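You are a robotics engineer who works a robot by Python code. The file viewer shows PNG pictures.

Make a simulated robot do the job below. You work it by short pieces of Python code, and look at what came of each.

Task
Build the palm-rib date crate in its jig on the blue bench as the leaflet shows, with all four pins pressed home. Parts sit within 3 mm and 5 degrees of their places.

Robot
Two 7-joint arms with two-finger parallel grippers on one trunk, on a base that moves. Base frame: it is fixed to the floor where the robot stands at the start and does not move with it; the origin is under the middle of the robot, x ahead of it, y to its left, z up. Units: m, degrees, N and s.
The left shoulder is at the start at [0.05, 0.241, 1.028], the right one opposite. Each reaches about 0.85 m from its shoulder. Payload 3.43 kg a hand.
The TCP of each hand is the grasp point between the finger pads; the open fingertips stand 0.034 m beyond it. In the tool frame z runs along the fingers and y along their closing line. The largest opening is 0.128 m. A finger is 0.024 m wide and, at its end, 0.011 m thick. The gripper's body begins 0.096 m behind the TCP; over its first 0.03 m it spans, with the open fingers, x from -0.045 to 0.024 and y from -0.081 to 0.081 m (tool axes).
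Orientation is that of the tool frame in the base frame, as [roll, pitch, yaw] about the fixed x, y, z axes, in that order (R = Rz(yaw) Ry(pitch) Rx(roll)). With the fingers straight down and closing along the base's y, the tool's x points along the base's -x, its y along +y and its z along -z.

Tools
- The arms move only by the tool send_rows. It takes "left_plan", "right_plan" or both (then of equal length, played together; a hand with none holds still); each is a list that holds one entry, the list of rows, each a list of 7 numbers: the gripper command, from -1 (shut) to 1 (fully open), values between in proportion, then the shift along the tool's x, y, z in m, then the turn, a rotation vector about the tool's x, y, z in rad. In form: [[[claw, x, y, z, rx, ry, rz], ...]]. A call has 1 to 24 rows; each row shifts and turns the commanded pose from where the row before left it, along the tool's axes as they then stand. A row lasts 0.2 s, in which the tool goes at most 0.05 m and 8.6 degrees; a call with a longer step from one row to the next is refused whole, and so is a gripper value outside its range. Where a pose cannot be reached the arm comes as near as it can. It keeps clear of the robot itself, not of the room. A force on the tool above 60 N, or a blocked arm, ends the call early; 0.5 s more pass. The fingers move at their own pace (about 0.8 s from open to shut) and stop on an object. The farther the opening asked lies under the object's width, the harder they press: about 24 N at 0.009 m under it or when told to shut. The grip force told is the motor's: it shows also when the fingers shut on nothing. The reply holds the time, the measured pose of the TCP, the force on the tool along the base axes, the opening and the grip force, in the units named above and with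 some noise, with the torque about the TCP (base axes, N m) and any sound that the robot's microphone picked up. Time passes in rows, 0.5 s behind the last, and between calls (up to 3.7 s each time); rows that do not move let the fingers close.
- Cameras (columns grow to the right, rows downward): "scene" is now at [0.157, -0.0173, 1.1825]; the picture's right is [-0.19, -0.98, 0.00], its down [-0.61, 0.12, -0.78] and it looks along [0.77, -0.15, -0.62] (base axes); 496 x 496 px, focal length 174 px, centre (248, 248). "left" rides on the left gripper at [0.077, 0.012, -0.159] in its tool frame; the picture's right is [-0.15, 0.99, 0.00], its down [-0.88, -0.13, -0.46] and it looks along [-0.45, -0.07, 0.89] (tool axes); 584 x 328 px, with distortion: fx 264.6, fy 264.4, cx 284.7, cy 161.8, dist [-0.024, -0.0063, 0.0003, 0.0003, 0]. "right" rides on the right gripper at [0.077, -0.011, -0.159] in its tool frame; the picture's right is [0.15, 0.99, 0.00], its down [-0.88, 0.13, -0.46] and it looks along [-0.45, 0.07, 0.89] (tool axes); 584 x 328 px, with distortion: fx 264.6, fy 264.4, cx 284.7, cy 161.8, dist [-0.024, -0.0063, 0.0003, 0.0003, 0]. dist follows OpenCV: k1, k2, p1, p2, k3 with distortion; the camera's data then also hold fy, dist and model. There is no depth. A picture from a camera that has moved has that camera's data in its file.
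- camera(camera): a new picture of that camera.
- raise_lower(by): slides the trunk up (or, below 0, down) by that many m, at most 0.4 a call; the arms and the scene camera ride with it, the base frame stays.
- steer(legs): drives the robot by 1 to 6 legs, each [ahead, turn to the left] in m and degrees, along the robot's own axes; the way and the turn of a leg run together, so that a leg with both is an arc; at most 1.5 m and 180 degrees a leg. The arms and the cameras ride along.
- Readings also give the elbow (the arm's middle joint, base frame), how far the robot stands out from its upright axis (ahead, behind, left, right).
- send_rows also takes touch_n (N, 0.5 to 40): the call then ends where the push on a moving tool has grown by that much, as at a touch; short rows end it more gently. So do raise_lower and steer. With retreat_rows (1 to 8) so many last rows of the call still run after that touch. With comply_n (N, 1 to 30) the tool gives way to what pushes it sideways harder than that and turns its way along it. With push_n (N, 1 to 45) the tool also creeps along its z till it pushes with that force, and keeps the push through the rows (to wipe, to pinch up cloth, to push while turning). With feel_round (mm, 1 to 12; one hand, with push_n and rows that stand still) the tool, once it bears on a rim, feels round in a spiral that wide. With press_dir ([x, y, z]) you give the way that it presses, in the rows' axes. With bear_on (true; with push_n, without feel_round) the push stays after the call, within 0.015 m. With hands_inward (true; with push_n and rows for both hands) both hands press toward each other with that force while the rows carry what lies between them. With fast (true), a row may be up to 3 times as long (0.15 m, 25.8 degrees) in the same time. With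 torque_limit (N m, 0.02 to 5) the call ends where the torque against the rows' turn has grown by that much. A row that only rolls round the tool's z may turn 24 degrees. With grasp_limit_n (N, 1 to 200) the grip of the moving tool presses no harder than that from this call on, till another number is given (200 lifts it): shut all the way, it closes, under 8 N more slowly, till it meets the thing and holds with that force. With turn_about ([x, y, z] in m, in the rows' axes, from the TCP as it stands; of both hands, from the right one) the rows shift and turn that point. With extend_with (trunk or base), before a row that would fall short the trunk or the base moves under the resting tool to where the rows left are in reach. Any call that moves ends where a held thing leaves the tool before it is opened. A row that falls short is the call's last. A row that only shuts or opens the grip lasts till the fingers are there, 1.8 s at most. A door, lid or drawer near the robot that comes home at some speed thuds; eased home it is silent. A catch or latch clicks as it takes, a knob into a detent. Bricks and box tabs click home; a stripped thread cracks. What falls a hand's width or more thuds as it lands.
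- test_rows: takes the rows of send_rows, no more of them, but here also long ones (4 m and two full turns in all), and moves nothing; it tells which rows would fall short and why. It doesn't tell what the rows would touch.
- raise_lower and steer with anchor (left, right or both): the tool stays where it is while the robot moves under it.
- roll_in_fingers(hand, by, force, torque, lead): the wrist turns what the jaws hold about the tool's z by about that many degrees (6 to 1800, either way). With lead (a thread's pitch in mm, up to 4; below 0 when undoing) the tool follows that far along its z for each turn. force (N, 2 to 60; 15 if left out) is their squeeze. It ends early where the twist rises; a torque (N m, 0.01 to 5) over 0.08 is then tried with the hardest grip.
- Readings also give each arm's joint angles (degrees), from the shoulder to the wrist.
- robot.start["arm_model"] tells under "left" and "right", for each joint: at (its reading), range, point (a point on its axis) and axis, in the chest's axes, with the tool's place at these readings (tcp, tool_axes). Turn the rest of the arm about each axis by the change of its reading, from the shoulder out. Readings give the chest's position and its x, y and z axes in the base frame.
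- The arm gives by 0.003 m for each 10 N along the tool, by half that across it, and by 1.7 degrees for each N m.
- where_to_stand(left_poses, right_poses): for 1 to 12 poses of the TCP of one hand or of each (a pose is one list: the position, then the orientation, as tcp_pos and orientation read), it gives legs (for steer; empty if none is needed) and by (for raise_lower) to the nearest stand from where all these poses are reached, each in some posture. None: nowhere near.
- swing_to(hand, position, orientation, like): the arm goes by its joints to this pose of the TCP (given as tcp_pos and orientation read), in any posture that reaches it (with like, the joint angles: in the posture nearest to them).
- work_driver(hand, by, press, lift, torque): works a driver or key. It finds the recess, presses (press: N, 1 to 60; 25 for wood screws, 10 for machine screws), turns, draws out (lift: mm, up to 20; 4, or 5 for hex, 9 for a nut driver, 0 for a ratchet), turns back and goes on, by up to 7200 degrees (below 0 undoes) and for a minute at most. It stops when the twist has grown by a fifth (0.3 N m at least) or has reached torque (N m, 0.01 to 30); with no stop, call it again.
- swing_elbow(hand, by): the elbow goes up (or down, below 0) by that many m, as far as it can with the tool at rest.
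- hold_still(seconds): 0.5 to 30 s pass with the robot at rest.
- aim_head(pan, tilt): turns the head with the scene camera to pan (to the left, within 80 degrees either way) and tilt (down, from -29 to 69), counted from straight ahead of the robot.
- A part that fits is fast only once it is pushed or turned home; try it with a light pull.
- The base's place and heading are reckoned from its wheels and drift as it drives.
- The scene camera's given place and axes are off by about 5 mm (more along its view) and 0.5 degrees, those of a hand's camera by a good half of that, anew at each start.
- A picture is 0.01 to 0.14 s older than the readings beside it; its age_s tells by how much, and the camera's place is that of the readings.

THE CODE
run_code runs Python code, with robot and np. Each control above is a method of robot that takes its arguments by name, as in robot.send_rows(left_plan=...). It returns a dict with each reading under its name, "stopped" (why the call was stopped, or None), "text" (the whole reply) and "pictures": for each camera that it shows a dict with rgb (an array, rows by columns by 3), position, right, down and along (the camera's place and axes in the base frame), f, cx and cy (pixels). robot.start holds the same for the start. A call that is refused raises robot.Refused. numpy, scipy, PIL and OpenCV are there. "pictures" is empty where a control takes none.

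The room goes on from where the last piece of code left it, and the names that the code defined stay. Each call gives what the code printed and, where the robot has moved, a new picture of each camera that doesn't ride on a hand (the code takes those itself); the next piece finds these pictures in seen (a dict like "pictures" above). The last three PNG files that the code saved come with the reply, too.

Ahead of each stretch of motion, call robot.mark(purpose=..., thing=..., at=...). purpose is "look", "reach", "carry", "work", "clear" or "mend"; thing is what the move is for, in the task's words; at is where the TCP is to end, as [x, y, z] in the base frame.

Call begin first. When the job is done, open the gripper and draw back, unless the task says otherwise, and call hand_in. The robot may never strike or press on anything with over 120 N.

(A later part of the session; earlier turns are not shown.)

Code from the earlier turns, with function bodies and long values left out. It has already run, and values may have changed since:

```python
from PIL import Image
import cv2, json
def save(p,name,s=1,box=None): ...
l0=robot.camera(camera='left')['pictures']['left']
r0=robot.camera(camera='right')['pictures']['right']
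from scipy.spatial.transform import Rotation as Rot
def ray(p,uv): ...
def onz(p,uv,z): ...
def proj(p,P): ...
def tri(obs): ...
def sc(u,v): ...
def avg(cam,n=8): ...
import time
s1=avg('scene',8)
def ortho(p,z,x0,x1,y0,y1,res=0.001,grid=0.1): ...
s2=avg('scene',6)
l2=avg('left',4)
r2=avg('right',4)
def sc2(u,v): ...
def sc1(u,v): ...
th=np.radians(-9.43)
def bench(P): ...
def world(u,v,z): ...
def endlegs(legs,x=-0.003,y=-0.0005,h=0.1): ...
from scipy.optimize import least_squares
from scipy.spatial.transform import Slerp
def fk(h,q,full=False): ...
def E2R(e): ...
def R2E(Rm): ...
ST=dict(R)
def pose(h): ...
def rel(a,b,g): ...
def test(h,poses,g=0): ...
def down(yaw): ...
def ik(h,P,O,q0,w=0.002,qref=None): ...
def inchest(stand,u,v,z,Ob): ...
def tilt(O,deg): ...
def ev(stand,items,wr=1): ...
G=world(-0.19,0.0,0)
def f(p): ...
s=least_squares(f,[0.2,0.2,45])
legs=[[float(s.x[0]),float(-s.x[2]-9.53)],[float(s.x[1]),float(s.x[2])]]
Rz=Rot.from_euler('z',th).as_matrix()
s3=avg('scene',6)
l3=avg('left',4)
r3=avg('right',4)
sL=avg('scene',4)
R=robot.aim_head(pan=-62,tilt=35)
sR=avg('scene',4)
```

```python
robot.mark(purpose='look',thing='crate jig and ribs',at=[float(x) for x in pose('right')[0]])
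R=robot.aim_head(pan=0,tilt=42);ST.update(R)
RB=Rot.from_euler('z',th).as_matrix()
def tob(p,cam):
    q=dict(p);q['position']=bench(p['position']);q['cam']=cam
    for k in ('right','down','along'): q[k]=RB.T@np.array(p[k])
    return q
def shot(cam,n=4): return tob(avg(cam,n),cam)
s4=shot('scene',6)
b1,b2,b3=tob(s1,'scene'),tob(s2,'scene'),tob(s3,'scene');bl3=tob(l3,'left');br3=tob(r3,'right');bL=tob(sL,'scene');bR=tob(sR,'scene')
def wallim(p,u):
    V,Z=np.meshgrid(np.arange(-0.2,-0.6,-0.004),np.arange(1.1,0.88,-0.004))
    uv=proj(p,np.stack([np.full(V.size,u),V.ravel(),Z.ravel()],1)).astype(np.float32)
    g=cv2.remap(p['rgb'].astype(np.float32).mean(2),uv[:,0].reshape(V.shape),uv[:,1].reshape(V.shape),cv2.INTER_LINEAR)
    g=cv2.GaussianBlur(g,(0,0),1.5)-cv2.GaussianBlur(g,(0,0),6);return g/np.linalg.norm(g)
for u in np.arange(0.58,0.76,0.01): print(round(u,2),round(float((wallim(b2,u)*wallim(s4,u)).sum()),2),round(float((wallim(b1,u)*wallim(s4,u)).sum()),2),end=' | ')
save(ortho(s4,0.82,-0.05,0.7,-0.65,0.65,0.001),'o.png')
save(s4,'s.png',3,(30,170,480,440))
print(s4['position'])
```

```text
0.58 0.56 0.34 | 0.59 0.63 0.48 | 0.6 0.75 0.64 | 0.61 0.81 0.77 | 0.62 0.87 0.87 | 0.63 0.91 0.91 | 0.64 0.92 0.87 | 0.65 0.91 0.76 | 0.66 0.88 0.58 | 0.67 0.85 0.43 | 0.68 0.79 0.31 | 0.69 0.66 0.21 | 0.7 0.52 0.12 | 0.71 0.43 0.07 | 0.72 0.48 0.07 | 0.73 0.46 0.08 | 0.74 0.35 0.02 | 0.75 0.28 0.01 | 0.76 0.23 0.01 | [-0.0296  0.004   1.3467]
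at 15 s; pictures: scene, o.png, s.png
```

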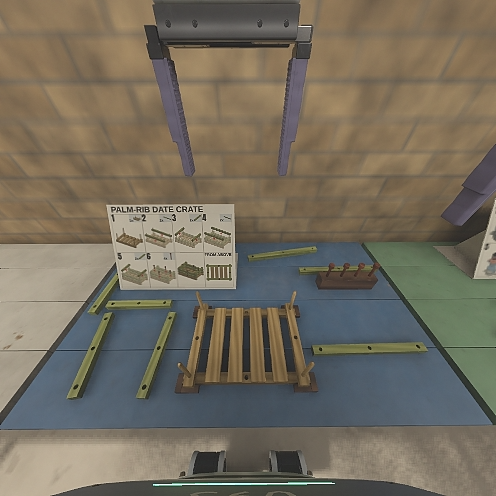

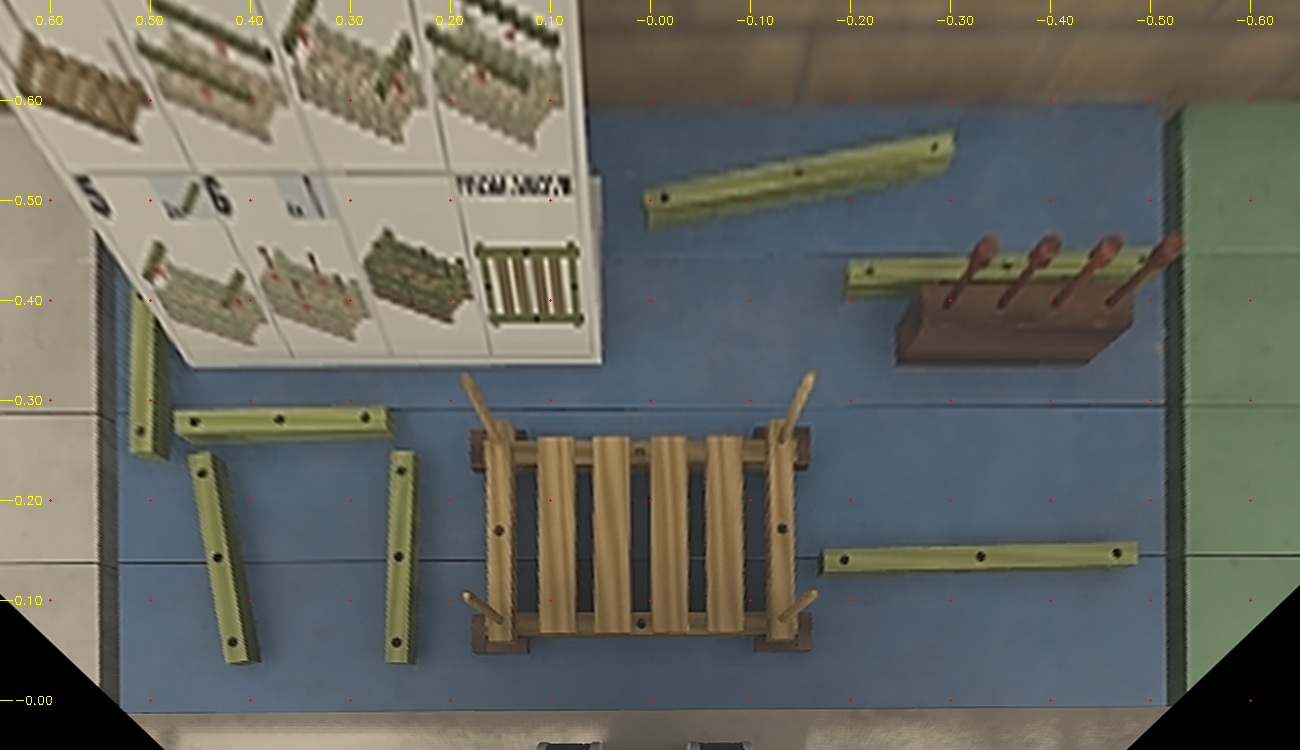

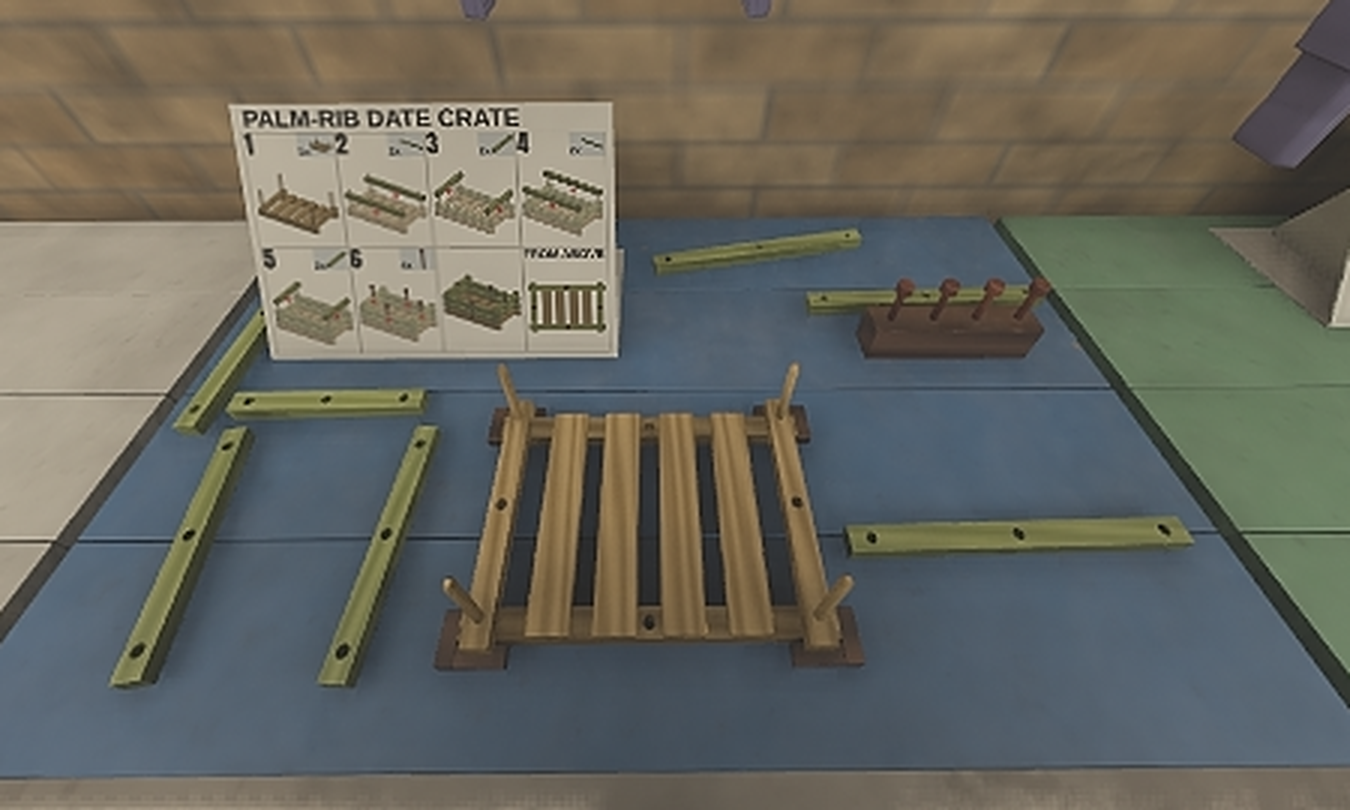

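```python
def bp(h):
    p,o=pose(h);return bench(p),RB.T@o
def wp(P): return [float(x) for x in world(*P)]
def gcmd(w): return float(np.clip(w/0.128*2-1,-1,1))
GR={'left':1.0,'right':1.0}
def show(R,hs=('left','right')):
    ST.update(R)
    for h in hs:
        if h+'_tcp_pos' not in R: continue
        p,o=bp(h)
        print(h,'t',R.get('t'),'P',p,'E',R2E(o).round(2),'F',(RB.T@np.array(R[h+'_force'])).round(1),'T',(RB.T@np.array(R[h+'_wrist_torque'])).round(2),'gap',R[h+'_finger_gap'],R[h+'_gripper_force'],'q',R[h+'_joint angles'])
    ex={k:v for k,v in R.items() if k not in robot.start and k not in('pictures','text')}
    print('stopped:',R['stopped'],'chest z',R.get('chest position',[0,0,0])[2],ex)
def path(start,wps,v=0.2,w=35,n=None,rad=0.04):
    """poses along a polyline with rounded corners, eased at both ends"""
    ps=[start]+list(wps)
    d=[max(np.linalg.norm(b[0]-a[0])/v,np.degrees(Rot.from_matrix(a[1].T@b[1]).magnitude())/w,1e-4) for a,b in zip(ps,ps[1:])]
    T=np.r_[0,np.cumsum(d)];sl=Slerp(T,Rot.from_matrix([p[1] for p in ps]));P=np.array([p[0] for p in ps])
    lin=lambda t:np.array([np.interp(t,T,P[:,i]) for i in range(3)])
    def at(t):
        for k in range(1,len(ps)-1):
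            r=min(rad/v,d[k-1]/2,d[k]/2)
            if abs(t-T[k])<r:
                s=(t-T[k]+r)/(2*r)
                o0=sl(T[k]);ra=(o0.inv()*sl(T[k]-r)).as_rotvec();rb=(o0.inv()*sl(T[k]+r)).as_rotvec()
                return (1-s)**2*lin(T[k]-r)+2*s*(1-s)*P[k]+s*s*lin(T[k]+r),(o0*Rot.from_rotvec((1-s)**2*ra+s*s*rb)).as_matrix()
        return lin(t),sl(min(max(t,0),T[-1])).as_matrix()
    if n is None: n=max(2,int(np.ceil(T[-1]/0.2+1.5)))
    wt=np.array([min(1,(i+0.8)/2.2,(n-1-i+0.8)/2.2) for i in range(n)]);ts=np.cumsum(wt)/wt.sum()*T[-1]
    return [at(t) for t in ts]
def mkrows(h,wps,g=None,start=None,gfrac=(0,1),**k):
    c=start or bp(h);pp=path(c,wps,**k);rows=[];g0=GR[h];g=g0 if g is None else g
    for i,p in enumerate(pp):
        s=np.clip(((i+1)/len(pp)-gfrac[0])/max(gfrac[1]-gfrac[0],1e-6),0,1)
        rows.append(rel(c,p,g0+(g-g0)*s));c=p
    return rows
def send(plans,check=True,**k):
    n=max(len(r) for r in plans.values())
    for h in plans: plans[h]=plans[h]+[[plans[h][-1][0],0,0,0,0,0,0]]*(n-len(plans[h]))
    for i in range(0,n,24):
        a={h+'_plan':[r[i:i+24]] for h,r in plans.items()}
        if check:
            t=robot.test_rows(**a)['text']
            if 'every row is in reach' not in t: raise RuntimeError(t)
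        R=robot.send_rows(**a,**k)
        for h in plans: GR[h]=a[h+'_plan'][0][-1][0]
        show(R,plans.keys())
        if R['stopped']: break
    return R
def P3(*a): return np.array(a,float)
tE=P3(0.145,-0.33,1.06)
robot.mark(purpose='reach',thing='long rib',at=wp(tE))
R=robot.swing_to(hand='right',position=wp(tE),orientation=[180,0,91.5-9.43],like=[112,72,-82,122,-82,95,-38]);show(R,['right'])
r4=shot('right');save(r4,'r.png',2)
rows=mkrows('left',[(P3(0.145,0.265,1.06),down(178.5))],g=gcmd(0.046))
print(len(rows),robot.test_rows(left_plan=[rows])['text'])
```

```text
right t 19.6 P [ 0.1448 -0.3302  1.0598] E [-179.7     0.     91.83] F [ 0.2 -0.5 -0.7] T [-0.01 -0.01 -0.02] gap 0.1278 0.1 q [103.2, 78.4, -83.5, 125.9, -76.0, 104.2, -42.4]
stopped: None chest z 1.1977 {}
11 every row is in reach
at 20 s; pictures: scene, r.png
```

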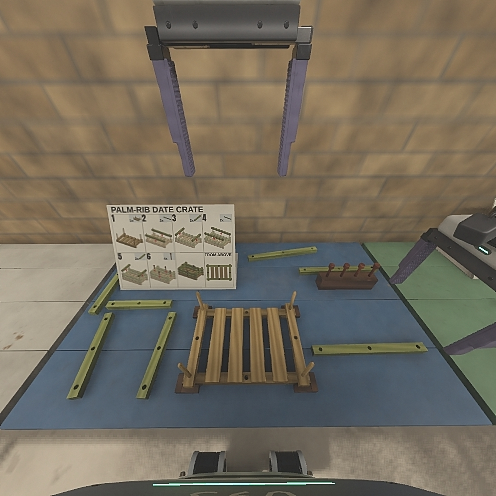

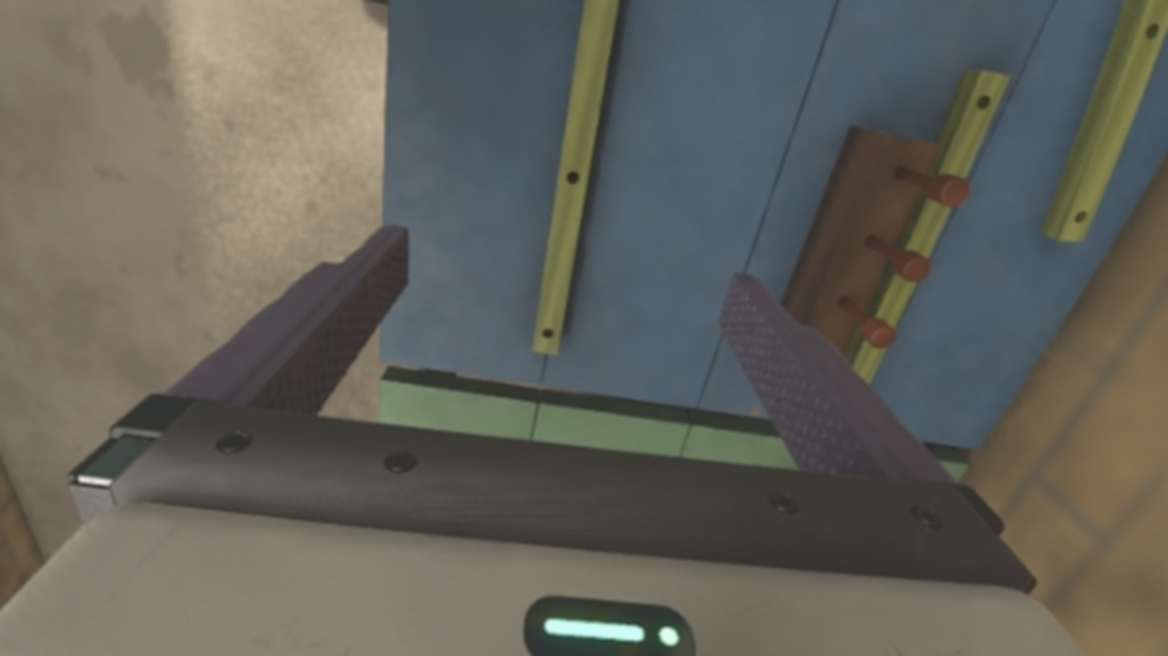

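```python
tE=P3(0.144,-0.33,0.89)
robot.mark(purpose='reach',thing='long rib',at=wp(tE))
R=send({'left':rows,'right':mkrows('right',[(tE,down(91.5))],g=gcmd(0.046),n=len(rows))})
r5=shot('right');l5=shot('left');s5=shot('scene')
save(r5,'r.png',2);save(l5,'l.png',2)
```

```text
left t 22.3 P [0.1467 0.2642 1.0594] E [180.     0.3  178.63] F [ 0.1  0.4 -0.2] T [ 0.01  0.04 -0.01] gap 0.0462 0.1 q [119.1, 66.5, -101.0, 129.6, 108.6, -94.7, 61.5]
right t 22.3 P [ 0.1448 -0.33    0.8909] E [179.9    0.1   91.53] F [ 1.2 -0.   0.9] T [ 0.06  0.02 -0.01] gap 0.0458 0.1 q [81.8, 80.0, -96.6, 128.0, -100.4, 79.4, -42.4]
stopped: None chest z 1.1974 {"left joints allow a turn about the tool's z of": [230.0, -110.0], "right joints allow a turn about the tool's z of": [210.0, -130.0]}
at 22 s; pictures: scene, r.png, l.png
```

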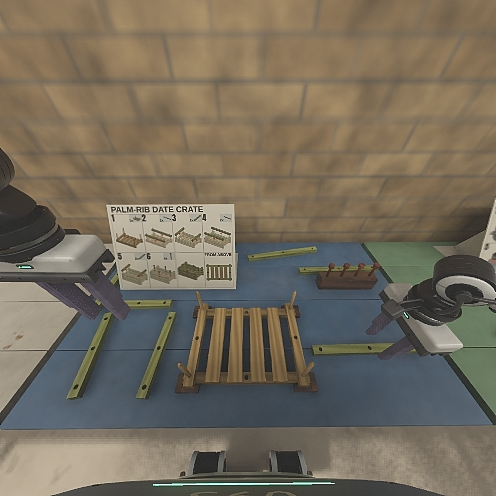

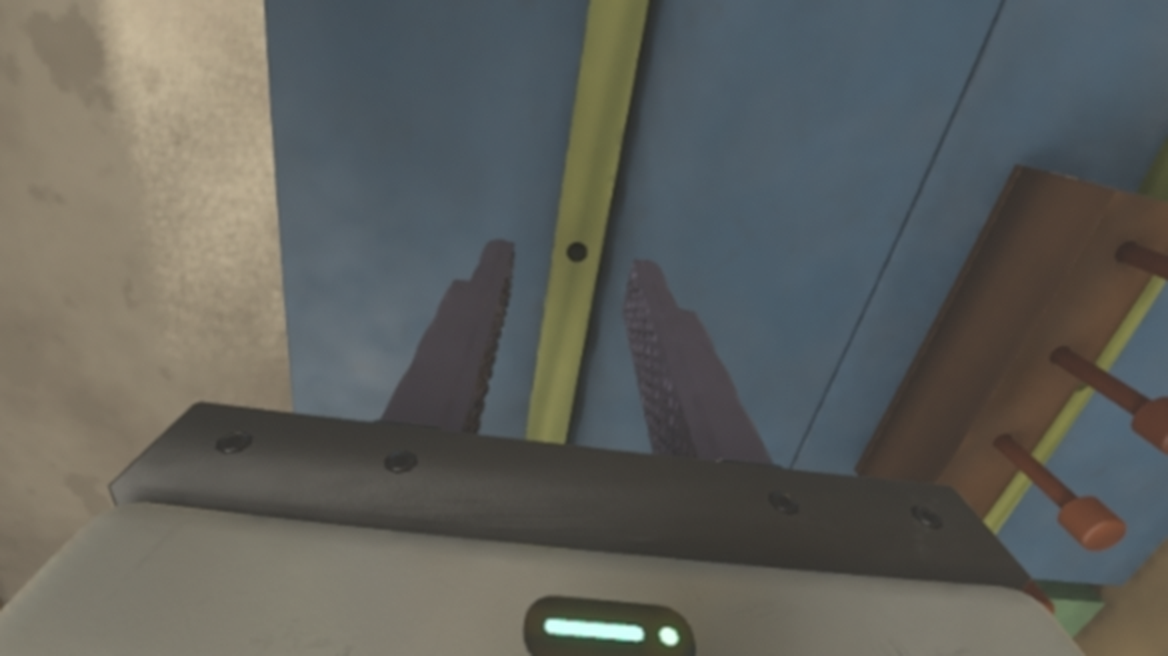

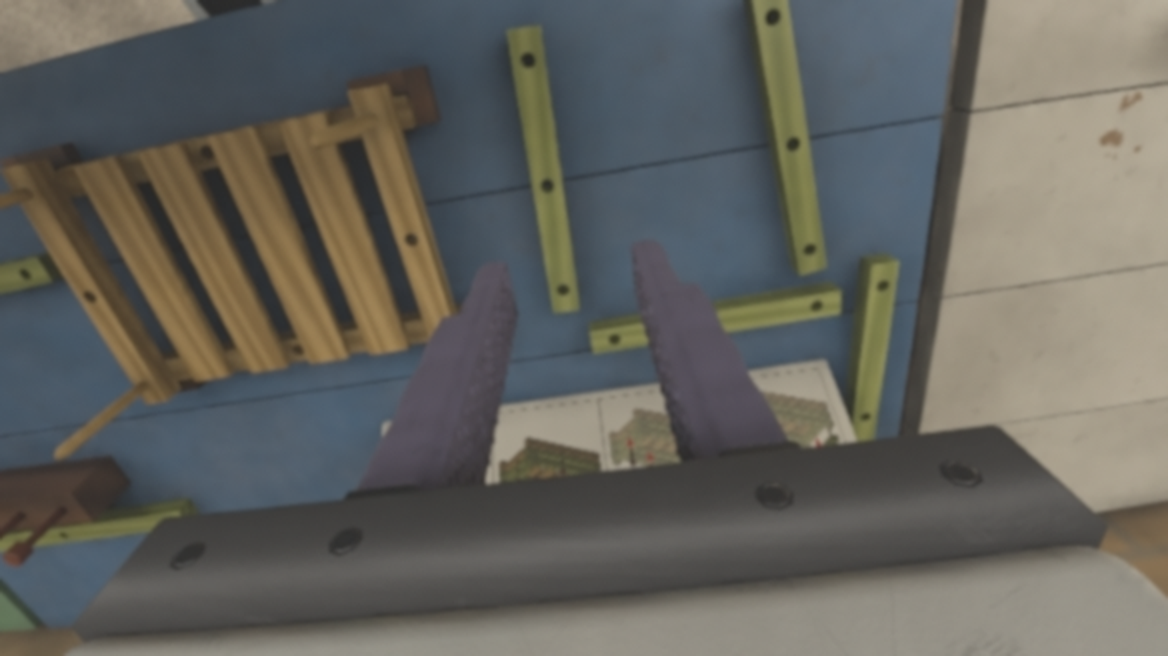

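```python
from scipy import ndimage as ndi
PTS={}
for nm,L in dict(A=[(0.058,0.418),(0.143,0.4325),(0.228,0.448)],B=[(0.058,0.254),(0.144,0.252),(0.229,0.249)],C=[(0.279,0.456),(0.281,0.371),(0.283,0.285)],D=[(0.269,0.509),(0.404,0.511)],E=[(0.140,-0.195),(0.144,-0.331),(0.147,-0.467)],F=[(0.502,-0.015),(0.528,-0.149),(0.553,-0.285)],G=[(0.429,-0.22),(0.434,-0.357),(0.44,-0.492)]).items():
    for i,x in enumerate(L): PTS[nm+str(i)]=P3(*x,0.82)
PTS.update(bL=P3(0.162,0.145,0.84),bR=P3(0.164,-0.127,0.84),bN=P3(0.077,0.009,0.82),bF=P3(0.249,0.010,0.82))
def patch(p,C,half=0.02,res=0.0005,ax=((1,0,0),(0,1,0))):
    n=int(round(half/res));g=-np.arange(-n,n+1)*res;Bv,Au=np.meshgrid(g,g)
    P=C+Au.reshape(-1,1)*np.array(ax[0])+Bv.reshape(-1,1)*np.array(ax[1]);uv=proj(p,P).astype(np.float32)
    return cv2.remap(p['rgb'].astype(np.float32),uv[:,0].reshape(Au.shape),uv[:,1].reshape(Au.shape),cv2.INTER_CUBIC),Au,Bv
def findhole(p,C,sr=0.008,ax=((1,0,0),(0,1,0))):
    uv=proj(p,C)[0];H,W=p['rgb'].shape[:2]
    if (C-p['position'])@p['along']<0.05 or not(4<uv[0]<W-5 and 4<uv[1]<H-5): return None
    im,Au,Bv=patch(p,C,ax=ax);g=im[...,:2].mean(2);r=np.hypot(Au,Bv)
    k=((r>0.0055)&(r<0.008))*1.0;k/=k.sum();d=(r<0.004)*1.0;d/=d.sum()
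    sc=cv2.filter2D(g,-1,k-d);sc[r>sr]=-1e9;i=np.unravel_index(sc.argmax(),sc.shape);c=np.array([Au[i],Bv[i]])
    m=np.hypot(Au-c[0],Bv-c[1])<0.008;a,b,gg=Au[m],Bv[m],g[m]
    def f(x):
        rr=np.hypot(a*1e3-x[0],b*1e3-x[1]);s=1/(1+np.exp(-(rr-x[2])/x[3]))
        return np.r_[x[4]+(x[5]+x[6]*(a*1e3-x[0])+x[7]*(b*1e3-x[1])-x[4])*s-gg,20*x[6],20*x[7]]
    s=least_squares(f,[c[0]*1e3,c[1]*1e3,4.5,0.6,gg.min(),np.percentile(gg,80),0,0],bounds=([-30,-30,2,0.1,-50,0,-9,-9],[30,30,7,2,255,300,9,9]))
    x=s.x;Pc=C+x[0]*1e-3*np.array(ax[0])+x[1]*1e-3*np.array(ax[1])
    rr=np.hypot(Au*1e3-x[0],Bv*1e3-x[1]);ring=im[(rr>6)&(rr<7.5)]
    wood=np.mean(ring[:,1]>ring[:,2]*1.2)
    con=(x[5]-x[4])/max(x[5],1);rms=np.sqrt(np.mean(s.fun**2))/max(x[5]-x[4],1)
    vis=np.clip(im*1.3,0,255).astype(np.uint8).copy();n=im.shape[0]//2
    ok=wood>0.93 and con>0.35 and rms<0.16 and 3<x[2]<6 and np.hypot(x[0],x[1])<sr*1e3+1
    cv2.circle(vis,(int(round(n-x[1]*2)),int(round(n-x[0]*2))),1,(0,255,0) if ok else (255,0,0),-1)
    return dict(uv=proj(p,Pc)[0],P=Pc,ok=ok,r=x[2],vis=vis,con=con,rms=rms)
def montage(items,name,cols=16):
    if not items: return
    h=max(i.shape[0] for _,i in items);w=max(i.shape[1] for _,i in items);cols=min(cols,len(items))
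    M=np.zeros(((len(items)+cols-1)//cols*(h+14),cols*(w+2),3),np.uint8)
    for k,(t,i) in enumerate(items):
        y,x=k//cols*(h+14),k%cols*(w+2);M[y+14:y+14+i.shape[0],x:x+i.shape[1]]=i;cv2.putText(M,t,(x,y+11),0,0.4,(255,255,255))
    Image.fromarray(M).save(name)
IM=dict(s3=b3,s4=s4,sL=bL,sR=bR,l3=bl3,r3=br3,r4=r4,r5=r5,l5=l5)
for k in IM: IM[k]['stand']=1
for k,p in dict(s1=b1,s2=b2,l0=tob(l0,'left'),r0=tob(r0,'right'),l2=tob(l2,'left'),r2=tob(r2,'right')).items(): p['stand']=0;IM[k]=p
OBS={};it=[]
for k,p in IM.items():
    if p['stand']!=1: continue
    for n,C in PTS.items():
        r=findhole(p,C,0.011)
        if r:
            it.append((k+' '+n,r['vis']))
            if r['ok']: OBS[k,n]=r['uv']
montage(it,'m.png');print(len(OBS),len(it))
```

```text
107 142
at 22 s; pictures: m.png
```

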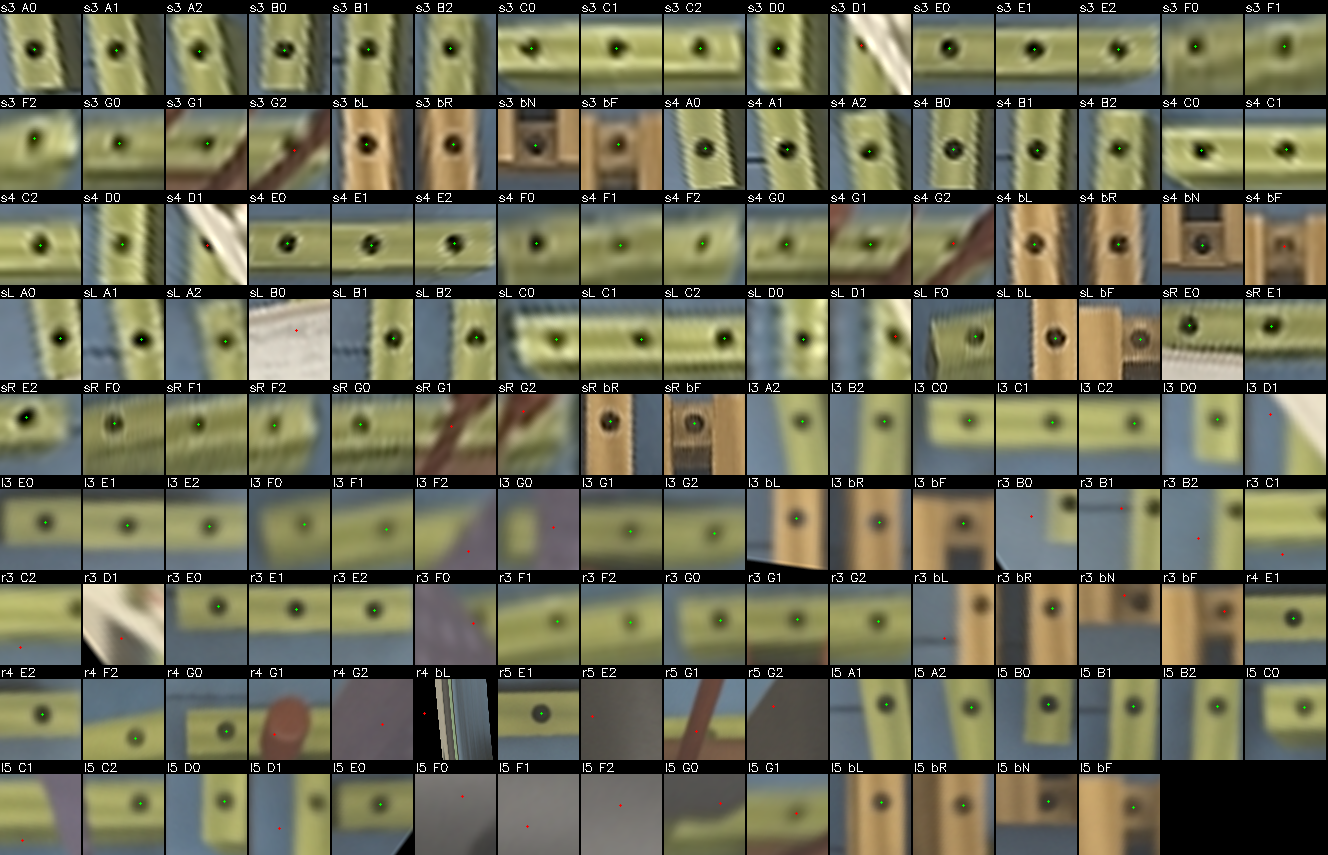

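```python
CAL={c:np.zeros(9) for c in ('scene','left','right')}
CSIG={'scene':np.r_[0.005,0.005,0.008,[np.radians(0.5)]*3,0.005,0.7,0.7],'left':np.r_[0.003,0.003,0.004,[np.radians(0.3)]*3,0.005,0.7,0.7]};CSIG['right']=CSIG['left']
STAND={0:np.zeros(3),1:np.zeros(3)};REF=1
DIM={}
def cal(p,c=None,d=None,st=None):
    c=CAL[p['cam']] if c is None else c
    e=c[:6]+(0 if d is None else d)
    M=np.stack([p['right'],p['down'],p['along']],1);U,_,V=np.linalg.svd(M);M=U@V
    pos=p['position']+M@e[:3];M=M@Rot.from_rotvec(e[3:6]).as_matrix()
    if st is not None:
        Rz=Rot.from_rotvec([0,0,st[2]]).as_matrix();pos=Rz@pos+[st[0],st[1],0];M=Rz@M
    q=dict(p);q.update(position=pos,right=M[:,0],down=M[:,1],along=M[:,2],f=p['f']*(1+c[6]),cx=p['cx']+c[7],cy=p['cy']+c[8])
    if 'fy' in p:q['fy']=p['fy']*(1+c[6])
    return q
def cim(k): return cal(IM[k],None,DIM.get(k),STAND[IM[k]['stand']])
# objects: centre u,v,yaw
OBJ={}
for n in 'ABCDEFG':
    d=PTS[n+'1']-PTS[n+'0'];OBJ[n]=np.r_[PTS[n+'1'][:2],np.arctan2(d[1],d[0])]
OBJ['b']=P3(0.163,0.009,0)
GEO=P3(0.136,0.0855,0.82,0.84,0.82,0.94)  # half long, half short, rib top, base end top, base long top, tips
FREE={}
def point(n,OBJ,GEO,FREE=None):
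    if FREE and n in FREE: return FREE[n]
    o=OBJ[n[0]];e=np.array([np.cos(o[2]),np.sin(o[2])]);l=np.array([-e[1],e[0]])
    if n[0]=='b':
        a,b,z={'L':(0,1,3),'R':(0,-1,3),'N':(-1,0,4),'F':(1,0,4),'NL':(-1,1,5),'NR':(-1,-1,5),'FL':(1,1,5),'FR':(1,-1,5)}[n[1:]]
        return np.r_[o[:2]+a*GEO[1]*e+b*GEO[0]*l,GEO[z]]
    return np.r_[o[:2]+(int(n[1])-1)*(GEO[1] if n[0] in 'ABCH' else GEO[0])*e,GEO[2]]
EXTRA=[]
def BA(verbose=True):
    global GEO
    ims=sorted({k for k,n in OBS});cams=list(CAL);objs=list(OBJ);sts=[s for s in STAND if s!=REF];fr=list(FREE)
    byim={k:[(n,uv) for (kk,n),uv in OBS.items() if kk==k] for k in ims};names=sorted({n for k,n in OBS})
    ds=np.r_[[0.0004]*3,[np.radians(0.05)]*3]
    def un(x):
        i=0;c={};o={};s={REF:np.zeros(3)};d={};F={}
        for k in cams:c[k]=x[i:i+9]*CSIG[k];i+=9
        for k in objs:o[k]=x[i:i+3]*1e-3;i+=3
        g=x[i:i+len(GEO)]*1e-3;i+=len(GEO)
        for k in sts:s[k]=x[i:i+3]*1e-3;i+=3
        for k in fr:F[k]=x[i:i+3]*1e-3;i+=3
        for k in ims:d[k]=x[i:i+6]*ds;i+=6
        return c,o,g,s,F,d
    x0=np.concatenate([CAL[k]/CSIG[k] for k in cams]+[OBJ[k]*1e3 for k in objs]+[GEO*1e3]+[STAND[k]*1e3 for k in sts]+[FREE[k]*1e3 for k in fr]+[DIM.get(k,np.zeros(6))/ds for k in ims])
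    def f(x,rep=False):
        c,o,g,s,F,d=un(x);P={n:point(n,o,g,F) for n in names};r=[];rp={}
        for k in ims:
            p=cal(IM[k],c[IM[k]['cam']],d[k],s[IM[k]['stand']])
            e=proj(p,[P[n] for n,_ in byim[k]])-np.array([uv for _,uv in byim[k]]);rp[k]=e
            e=e.ravel()/0.15;r.append(np.sign(e)*np.sqrt(8*(np.sqrt(1+e*e/4)-1)))
        if rep:return rp
        return np.concatenate(r+[x[:27],x[len(x)-6*len(ims):],(x-x0)*1e-3]+[fn(c,o,g,s,F,d) for fn in EXTRA])
    S=least_squares(f,x0,method='lm');c,o,g,s,F,d=un(S.x)
    sd=un(np.sqrt(np.diag(np.linalg.inv(S.jac.T@S.jac))))
    CAL.update(c);OBJ.update(o);GEO=g;STAND.update(s);FREE.update(F);DIM.update(d)
    if verbose:
        print('rms px',{k:(len(e),round(float(np.sqrt((e**2).mean())),2)) for k,e in f(S.x,True).items()})
        for k in cams:print(k,(c[k][:3]*1e3).round(1),np.degrees(c[k][3:6]).round(2),c[k][6:].round(4),'sd',(sd[0][k][:3]*1e3).round(1),np.degrees(sd[0][k][3:6]).round(2),sd[0][k][6:].round(4))
        for k in objs:print(k,o[k][:2],round(np.degrees(o[k][2]),2),'sd',(sd[1][k]*1e3).round(1))
        print('GEO',g,(sd[2]*1e3).round(1),'stands',s);print({k:v for k,v in F.items()})
        print('pose dev',{k:round(float(np.abs(d[k]/ds).max()),1) for k in ims})
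def detect(k,names,sr=0.005,it=None):
    p=cim(k)
    for n in names:
        r=findhole(p,point(n,OBJ,GEO,FREE),sr);OBS.pop((k,n),None)
        if r:
            if it is not None: it.append((k+' '+n,r['vis']))
            if r['ok']: OBS[k,n]=r['uv']
t=time.time();BA();print(time.time()-t)
it=[]
for k in IM: detect(k,list(PTS),0.005 if IM[k]['stand']==1 else 0.011,it)
montage(it,'m.png',18);BA()
```

```text
rms px {'l3': (16, 0.08), 'l5': (13, 0.15), 'r3': (9, 0.06), 'r4': (4, 0.07), 'r5': (1, 0.02), 's3': (22, 0.12), 's4': (21, 0.09), 'sL': (12, 0.05), 'sR': (9, 0.14)}
scene [ 3.8 -1.5  9.8] [-0.04  0.12  0.25] [-0.0002 -0.6771 -0.3098] sd [0.7 1.3 2.1] [0.13 0.06 0.06] [0.0023 0.1525 0.4117]
left [-0.9 -2.3 -0. ] [-0.19  0.09 -0.03] [ 0.0049 -0.0863 -0.0137] sd [1.  1.2 1.8] [0.1  0.06 0.07] [0.0024 0.4165 0.4801]
right [ 0.1  1.9 -5.4] [0.31 0.17 0.08] [0.0004 0.1972 0.0657] sd [0.9 1.1 2.1] [0.14 0.12 0.08] [0.0033 0.4831 0.5832]
A [0.1507 0.425 ] 9.82 sd [0.8 0.9 2.3]
B [0.1509 0.2447] -2.17 sd [0.6 0.7 2. ]
C [0.2875 0.362 ] -88.94 sd [0.9 0.9 2. ]
D [0.4117 0.5028] 0.95 sd [  2.5 134.1 991. ]
E [ 0.1479 -0.333 ] -88.84 sd [0.5 0.6 1.5]
F [ 0.5296 -0.1554] -79.76 sd [0.9 0.8 2.2]
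G [ 0.4353 -0.3609] -87.95 sd [0.9 0.9 2. ]
b [0.1685 0.0041] 0.09 sd [0.5 0.5 1.4]
GEO [0.1353 0.085  0.8175 0.8378 0.8179 0.94  ] [   0.2    0.2    1.8    1.8    1.8 1000. ] stands {1: array([0., 0., 0.]), 0: array([0., 0., 0.])}
{}
pose dev {'l3': 1.2, 'l5': 1.2, 'r3': 0.2, 'r4': 0.4, 'r5': 0.4, 's3': 0.4, 's4': 0.2, 'sL': 0.5, 'sR': 0.2}
1.322584629058838
rms px {'l0': (9, 0.12), 'l2': (11, 0.09), 'l3': (16, 0.08), 'l5': (15, 0.14), 'r0': (4, 0.06), 'r2': (7, 0.09), 'r3': (17, 0.08), 'r4': (5, 0.08), 'r5': (1, 0.03), 's1': (14, 0.19), 's2': (15, 0.12), 's3': (21, 0.12), 's4': (21, 0.1), 'sL': (13, 0.05), 'sR': (9, 0.14)}
scene [ 3.7 -1.8  9.6] [-0.03  0.13  0.25] [-0.0006 -0.6625 -0.3129] sd [0.6 1.2 1.8] [0.11 0.06 0.05] [0.0019 0.1391 0.344 ]
left [-0.8 -2.5  0.1] [-0.19  0.03 -0.05] [ 0.0041 -0.1439 -0.3673] sd [0.8 1.1 1.7] [0.08 0.05 0.07] [0.0019 0.3555 0.4377]
right [-0.1  1.6 -6. ] [0.19 0.18 0.08] [-0.0004  0.1292  0.2586] sd [0.7 0.9 1.8] [0.09 0.06 0.07] [0.0025 0.3769 0.4536]
A [0.1508 0.4246] 9.72 sd [0.7 0.7 1.7]
B [0.1509 0.2444] -2.18 sd [0.6 0.6 1.7]
C [0.2874 0.3616] -88.93 sd [0.7 0.7 1.8]
D [0.4114 0.4971] -1.19 sd [1.  1.  2.7]
E [ 0.1479 -0.3328] -88.82 sd [0.4 0.5 1.3]
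F [ 0.5294 -0.1554] -79.73 sd [0.7 0.7 1.9]
G [ 0.4351 -0.3607] -87.95 sd [0.7 0.7 1.9]
b [0.1684 0.0041] 0.07 sd [0.4 0.4 1.3]
GEO [0.1352 0.0849 0.8184 0.8388 0.8188 0.94  ] [   0.2    0.1    1.6    1.6    1.6 1000. ] stands {1: array([0., 0., 0.]), 0: array([0.0031, 0.    , 0.0088])}
{}
pose dev {'l0': 1.4, 'l2': 2.7, 'l3': 1.0, 'l5': 1.8, 'r0': 0.4, 'r2': 0.4, 'r3': 0.7, 'r4': 0.4, 'r5': 0.7, 's1': 0.3, 's2': 0.2, 's3': 0.4, 's4': 0.3, 'sL': 0.7, 'sR': 0.3}
at 22 s; pictures: m.png
```

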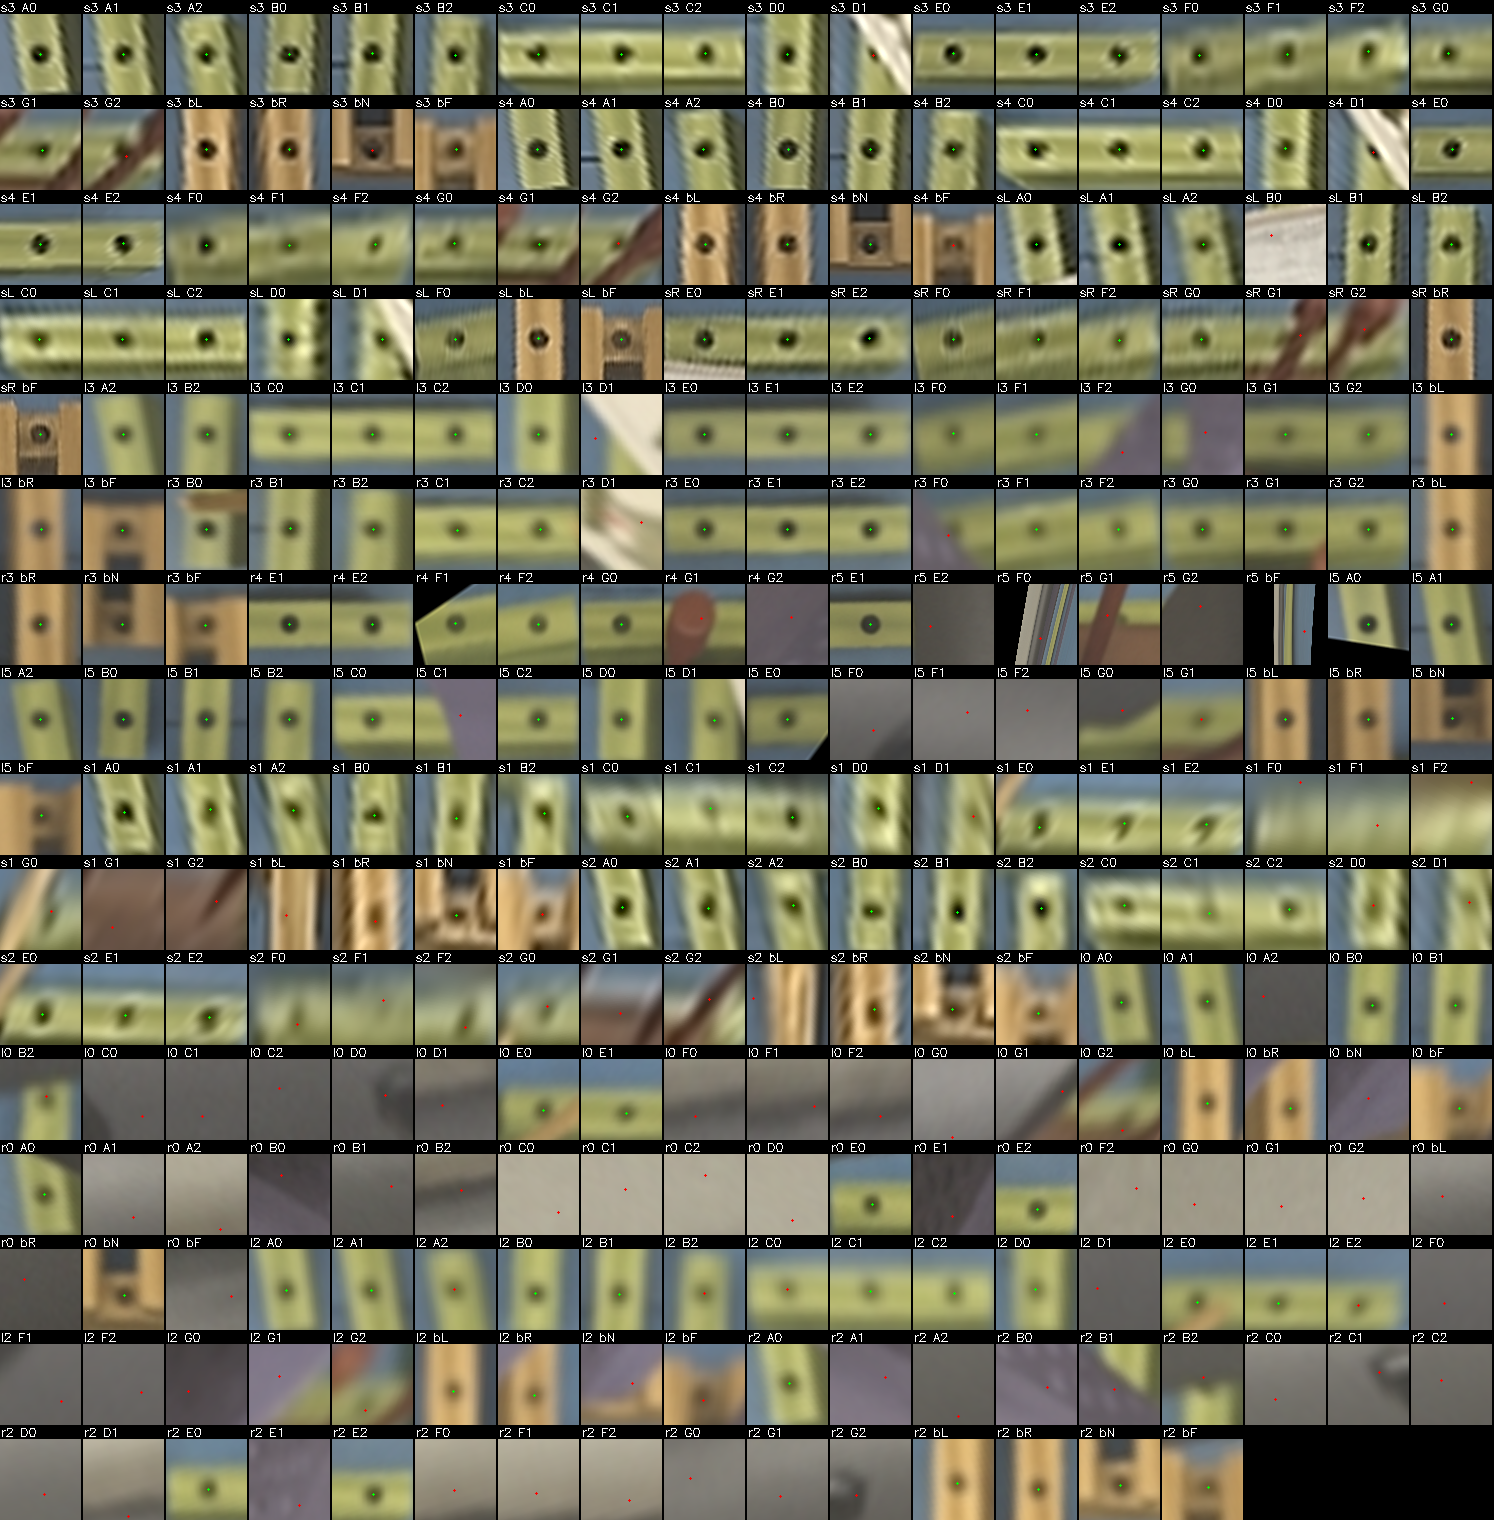

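```python
def sideview(p,C,z0,z1,hw=0.015,res=0.00025):
    d=C[:2]-p['position'][:2];d/=np.linalg.norm(d);l=np.array([d[1],-d[0],0])
    S,Z=np.meshgrid(np.arange(-hw,hw+1e-9,res),np.arange(z1,z0,-res))
    P=np.r_[C[:2],0]+S.reshape(-1,1)*l+Z.reshape(-1,1)*np.array([0,0,1]);uv=proj(p,P).astype(np.float32)
    im=cv2.remap(p['rgb'],uv[:,0].reshape(S.shape),uv[:,1].reshape(S.shape),cv2.INTER_CUBIC)
    im=np.clip(im*1.4,0,255).astype(np.uint8)
    for z in np.arange(np.ceil(z0*100)/100,z1,0.01):
        r=int(round((z1-z)/res));cv2.circle(im,(S.shape[1]//2,r),1,(255,0,0),-1);cv2.putText(im,'%.2f'%z,(0,r+4),0,0.35,(255,255,255))
    return im
it=[]
for n in ('bNL','bNR','bFL','bFR'):
    for k in ('s1','s4','r3','l5','l0'):
        it.append((k+' '+n,sideview(cim(k),point(n,OBJ,GEO),0.83,0.965)))
montage(it,'m.png',10)
```

```text
at 22 s; pictures: m.png
```

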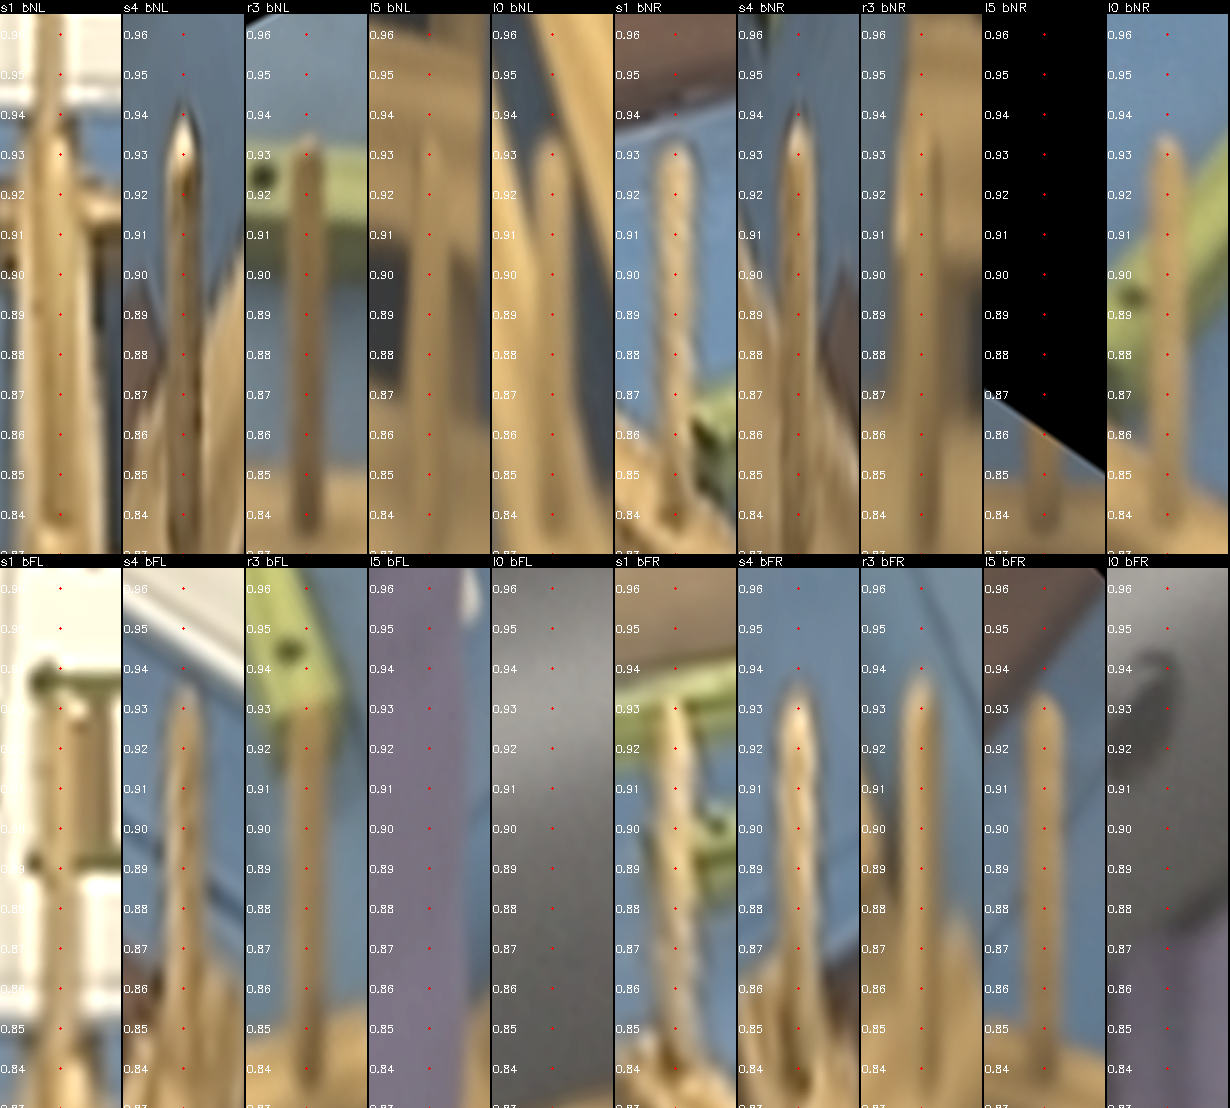

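```python
GEO[5]=0.933
def add(k,cam,names,stand=None,sr=0.005,it=None):
    IM[k]=shot(cam);IM[k]['stand']=REF if stand is None else stand
    detect(k,names,sr,it);return IM[k]
def toolpose(p):
    """tool pose from the picture's (finer rounded) camera pose"""
    s=1 if p['cam']=='left' else -1
    M=np.stack([p['right'],p['down'],p['along']],1);O=M@MC[p['cam']].T;U,_,V=np.linalg.svd(O);O=U@V
    return p['position']-O@TC[p['cam']],O
tE=P3(*OBJ['E'][:2],0.8360)
robot.mark(purpose='reach',thing='long rib',at=wp(tE))
R=send({'right':mkrows('right',[(tE,down(np.degrees(OBJ['E'][2])+180))],v=0.08)})
it=[];add('r6','right',['E1'],it=it);save(IM['r6'],'r.png',2)
print(findhole(cim('r6'),point('E1',OBJ,GEO))['P'],findhole(cim('r6'),point('E1',OBJ,GEO))['r'])
p,o=bp('right');q=IM['r6'];print(o.T@(q['position']-p),o.T@np.stack([q['right'],q['down'],q['along']],1))
BA()
```

```text
right t 23.8 P [ 0.1492 -0.331   0.8369] E [179.8    0.    90.83] F [ 0.5 -0.4  0. ] T [-0.03  0.    0.04] gap 0.0458 0.0 q [75.2, 76.7, -99.8, 123.4, -106.9, 71.9, -41.2]
stopped: None chest z 1.1974 {"right joints allow a turn about the tool's z of": [210.0, -130.0]}
[ 0.1478 -0.3313  0.8184] 4.9584710348553624
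[ 0.0773 -0.0124 -0.1573] [[ 0.1479 -0.8806 -0.4503]
 [ 0.989   0.1322  0.0661]
 [ 0.0014 -0.4551  0.8904]]
rms px {'l0': (9, 0.12), 'l2': (11, 0.09), 'l3': (16, 0.08), 'l5': (15, 0.14), 'r0': (4, 0.06), 'r2': (7, 0.09), 'r3': (17, 0.09), 'r4': (5, 0.08), 'r5': (1, 0.02), 'r6': (1, 0.05), 's1': (14, 0.19), 's2': (15, 0.12), 's3': (21, 0.12), 's4': (21, 0.1), 'sL': (13, 0.05), 'sR': (9, 0.14)}
scene [ 3.6 -1.8  9.6] [-0.03  0.12  0.24] [-0.0006 -0.6712 -0.3204] sd [0.6 1.2 1.8] [0.11 0.05 0.05] [0.0019 0.139  0.344 ]
left [-0.6 -2.6  0.2] [-0.19  0.03 -0.07] [ 0.004  -0.1331 -0.3726] sd [0.8 1.1 1.7] [0.08 0.05 0.06] [0.0019 0.3553 0.4376]
right [-0.1  2.2 -5.9] [0.21 0.18 0.07] [-0.0006  0.0902  0.4444] sd [0.6 0.9 1.8] [0.09 0.05 0.07] [0.0025 0.3623 0.4456]
A [0.1507 0.4248] 9.73 sd [0.7 0.7 1.7]
B [0.1508 0.2446] -2.16 sd [0.6 0.5 1.7]
C [0.2873 0.3618] -88.92 sd [0.7 0.7 1.8]
D [0.4114 0.4974] -1.17 sd [1.  1.  2.7]
E [ 0.148  -0.3327] -88.81 sd [0.4 0.5 1.3]
F [ 0.5296 -0.1552] -79.72 sd [0.7 0.7 1.9]
G [ 0.4353 -0.3605] -87.93 sd [0.7 0.7 1.9]
b [0.1684 0.0043] 0.08 sd [0.4 0.4 1.3]
GEO [0.1352 0.0849 0.8183 0.8386 0.8187 0.933 ] [   0.2    0.1    1.6    1.6    1.6 1000. ] stands {1: array([0., 0., 0.]), 0: array([ 0.0031, -0.    ,  0.0088])}
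{}
pose dev {'l0': 1.4, 'l2': 2.7, 'l3': 1.0, 'l5': 1.8, 'r0': 0.4, 'r2': 0.4, 'r3': 0.6, 'r4': 0.7, 'r5': 0.5, 'r6': 1.5, 's1': 0.3, 's2': 0.3, 's3': 0.5, 's4': 0.3, 'sL': 0.8, 'sR': 0.4}
at 24 s; pictures: scene, r.png
```

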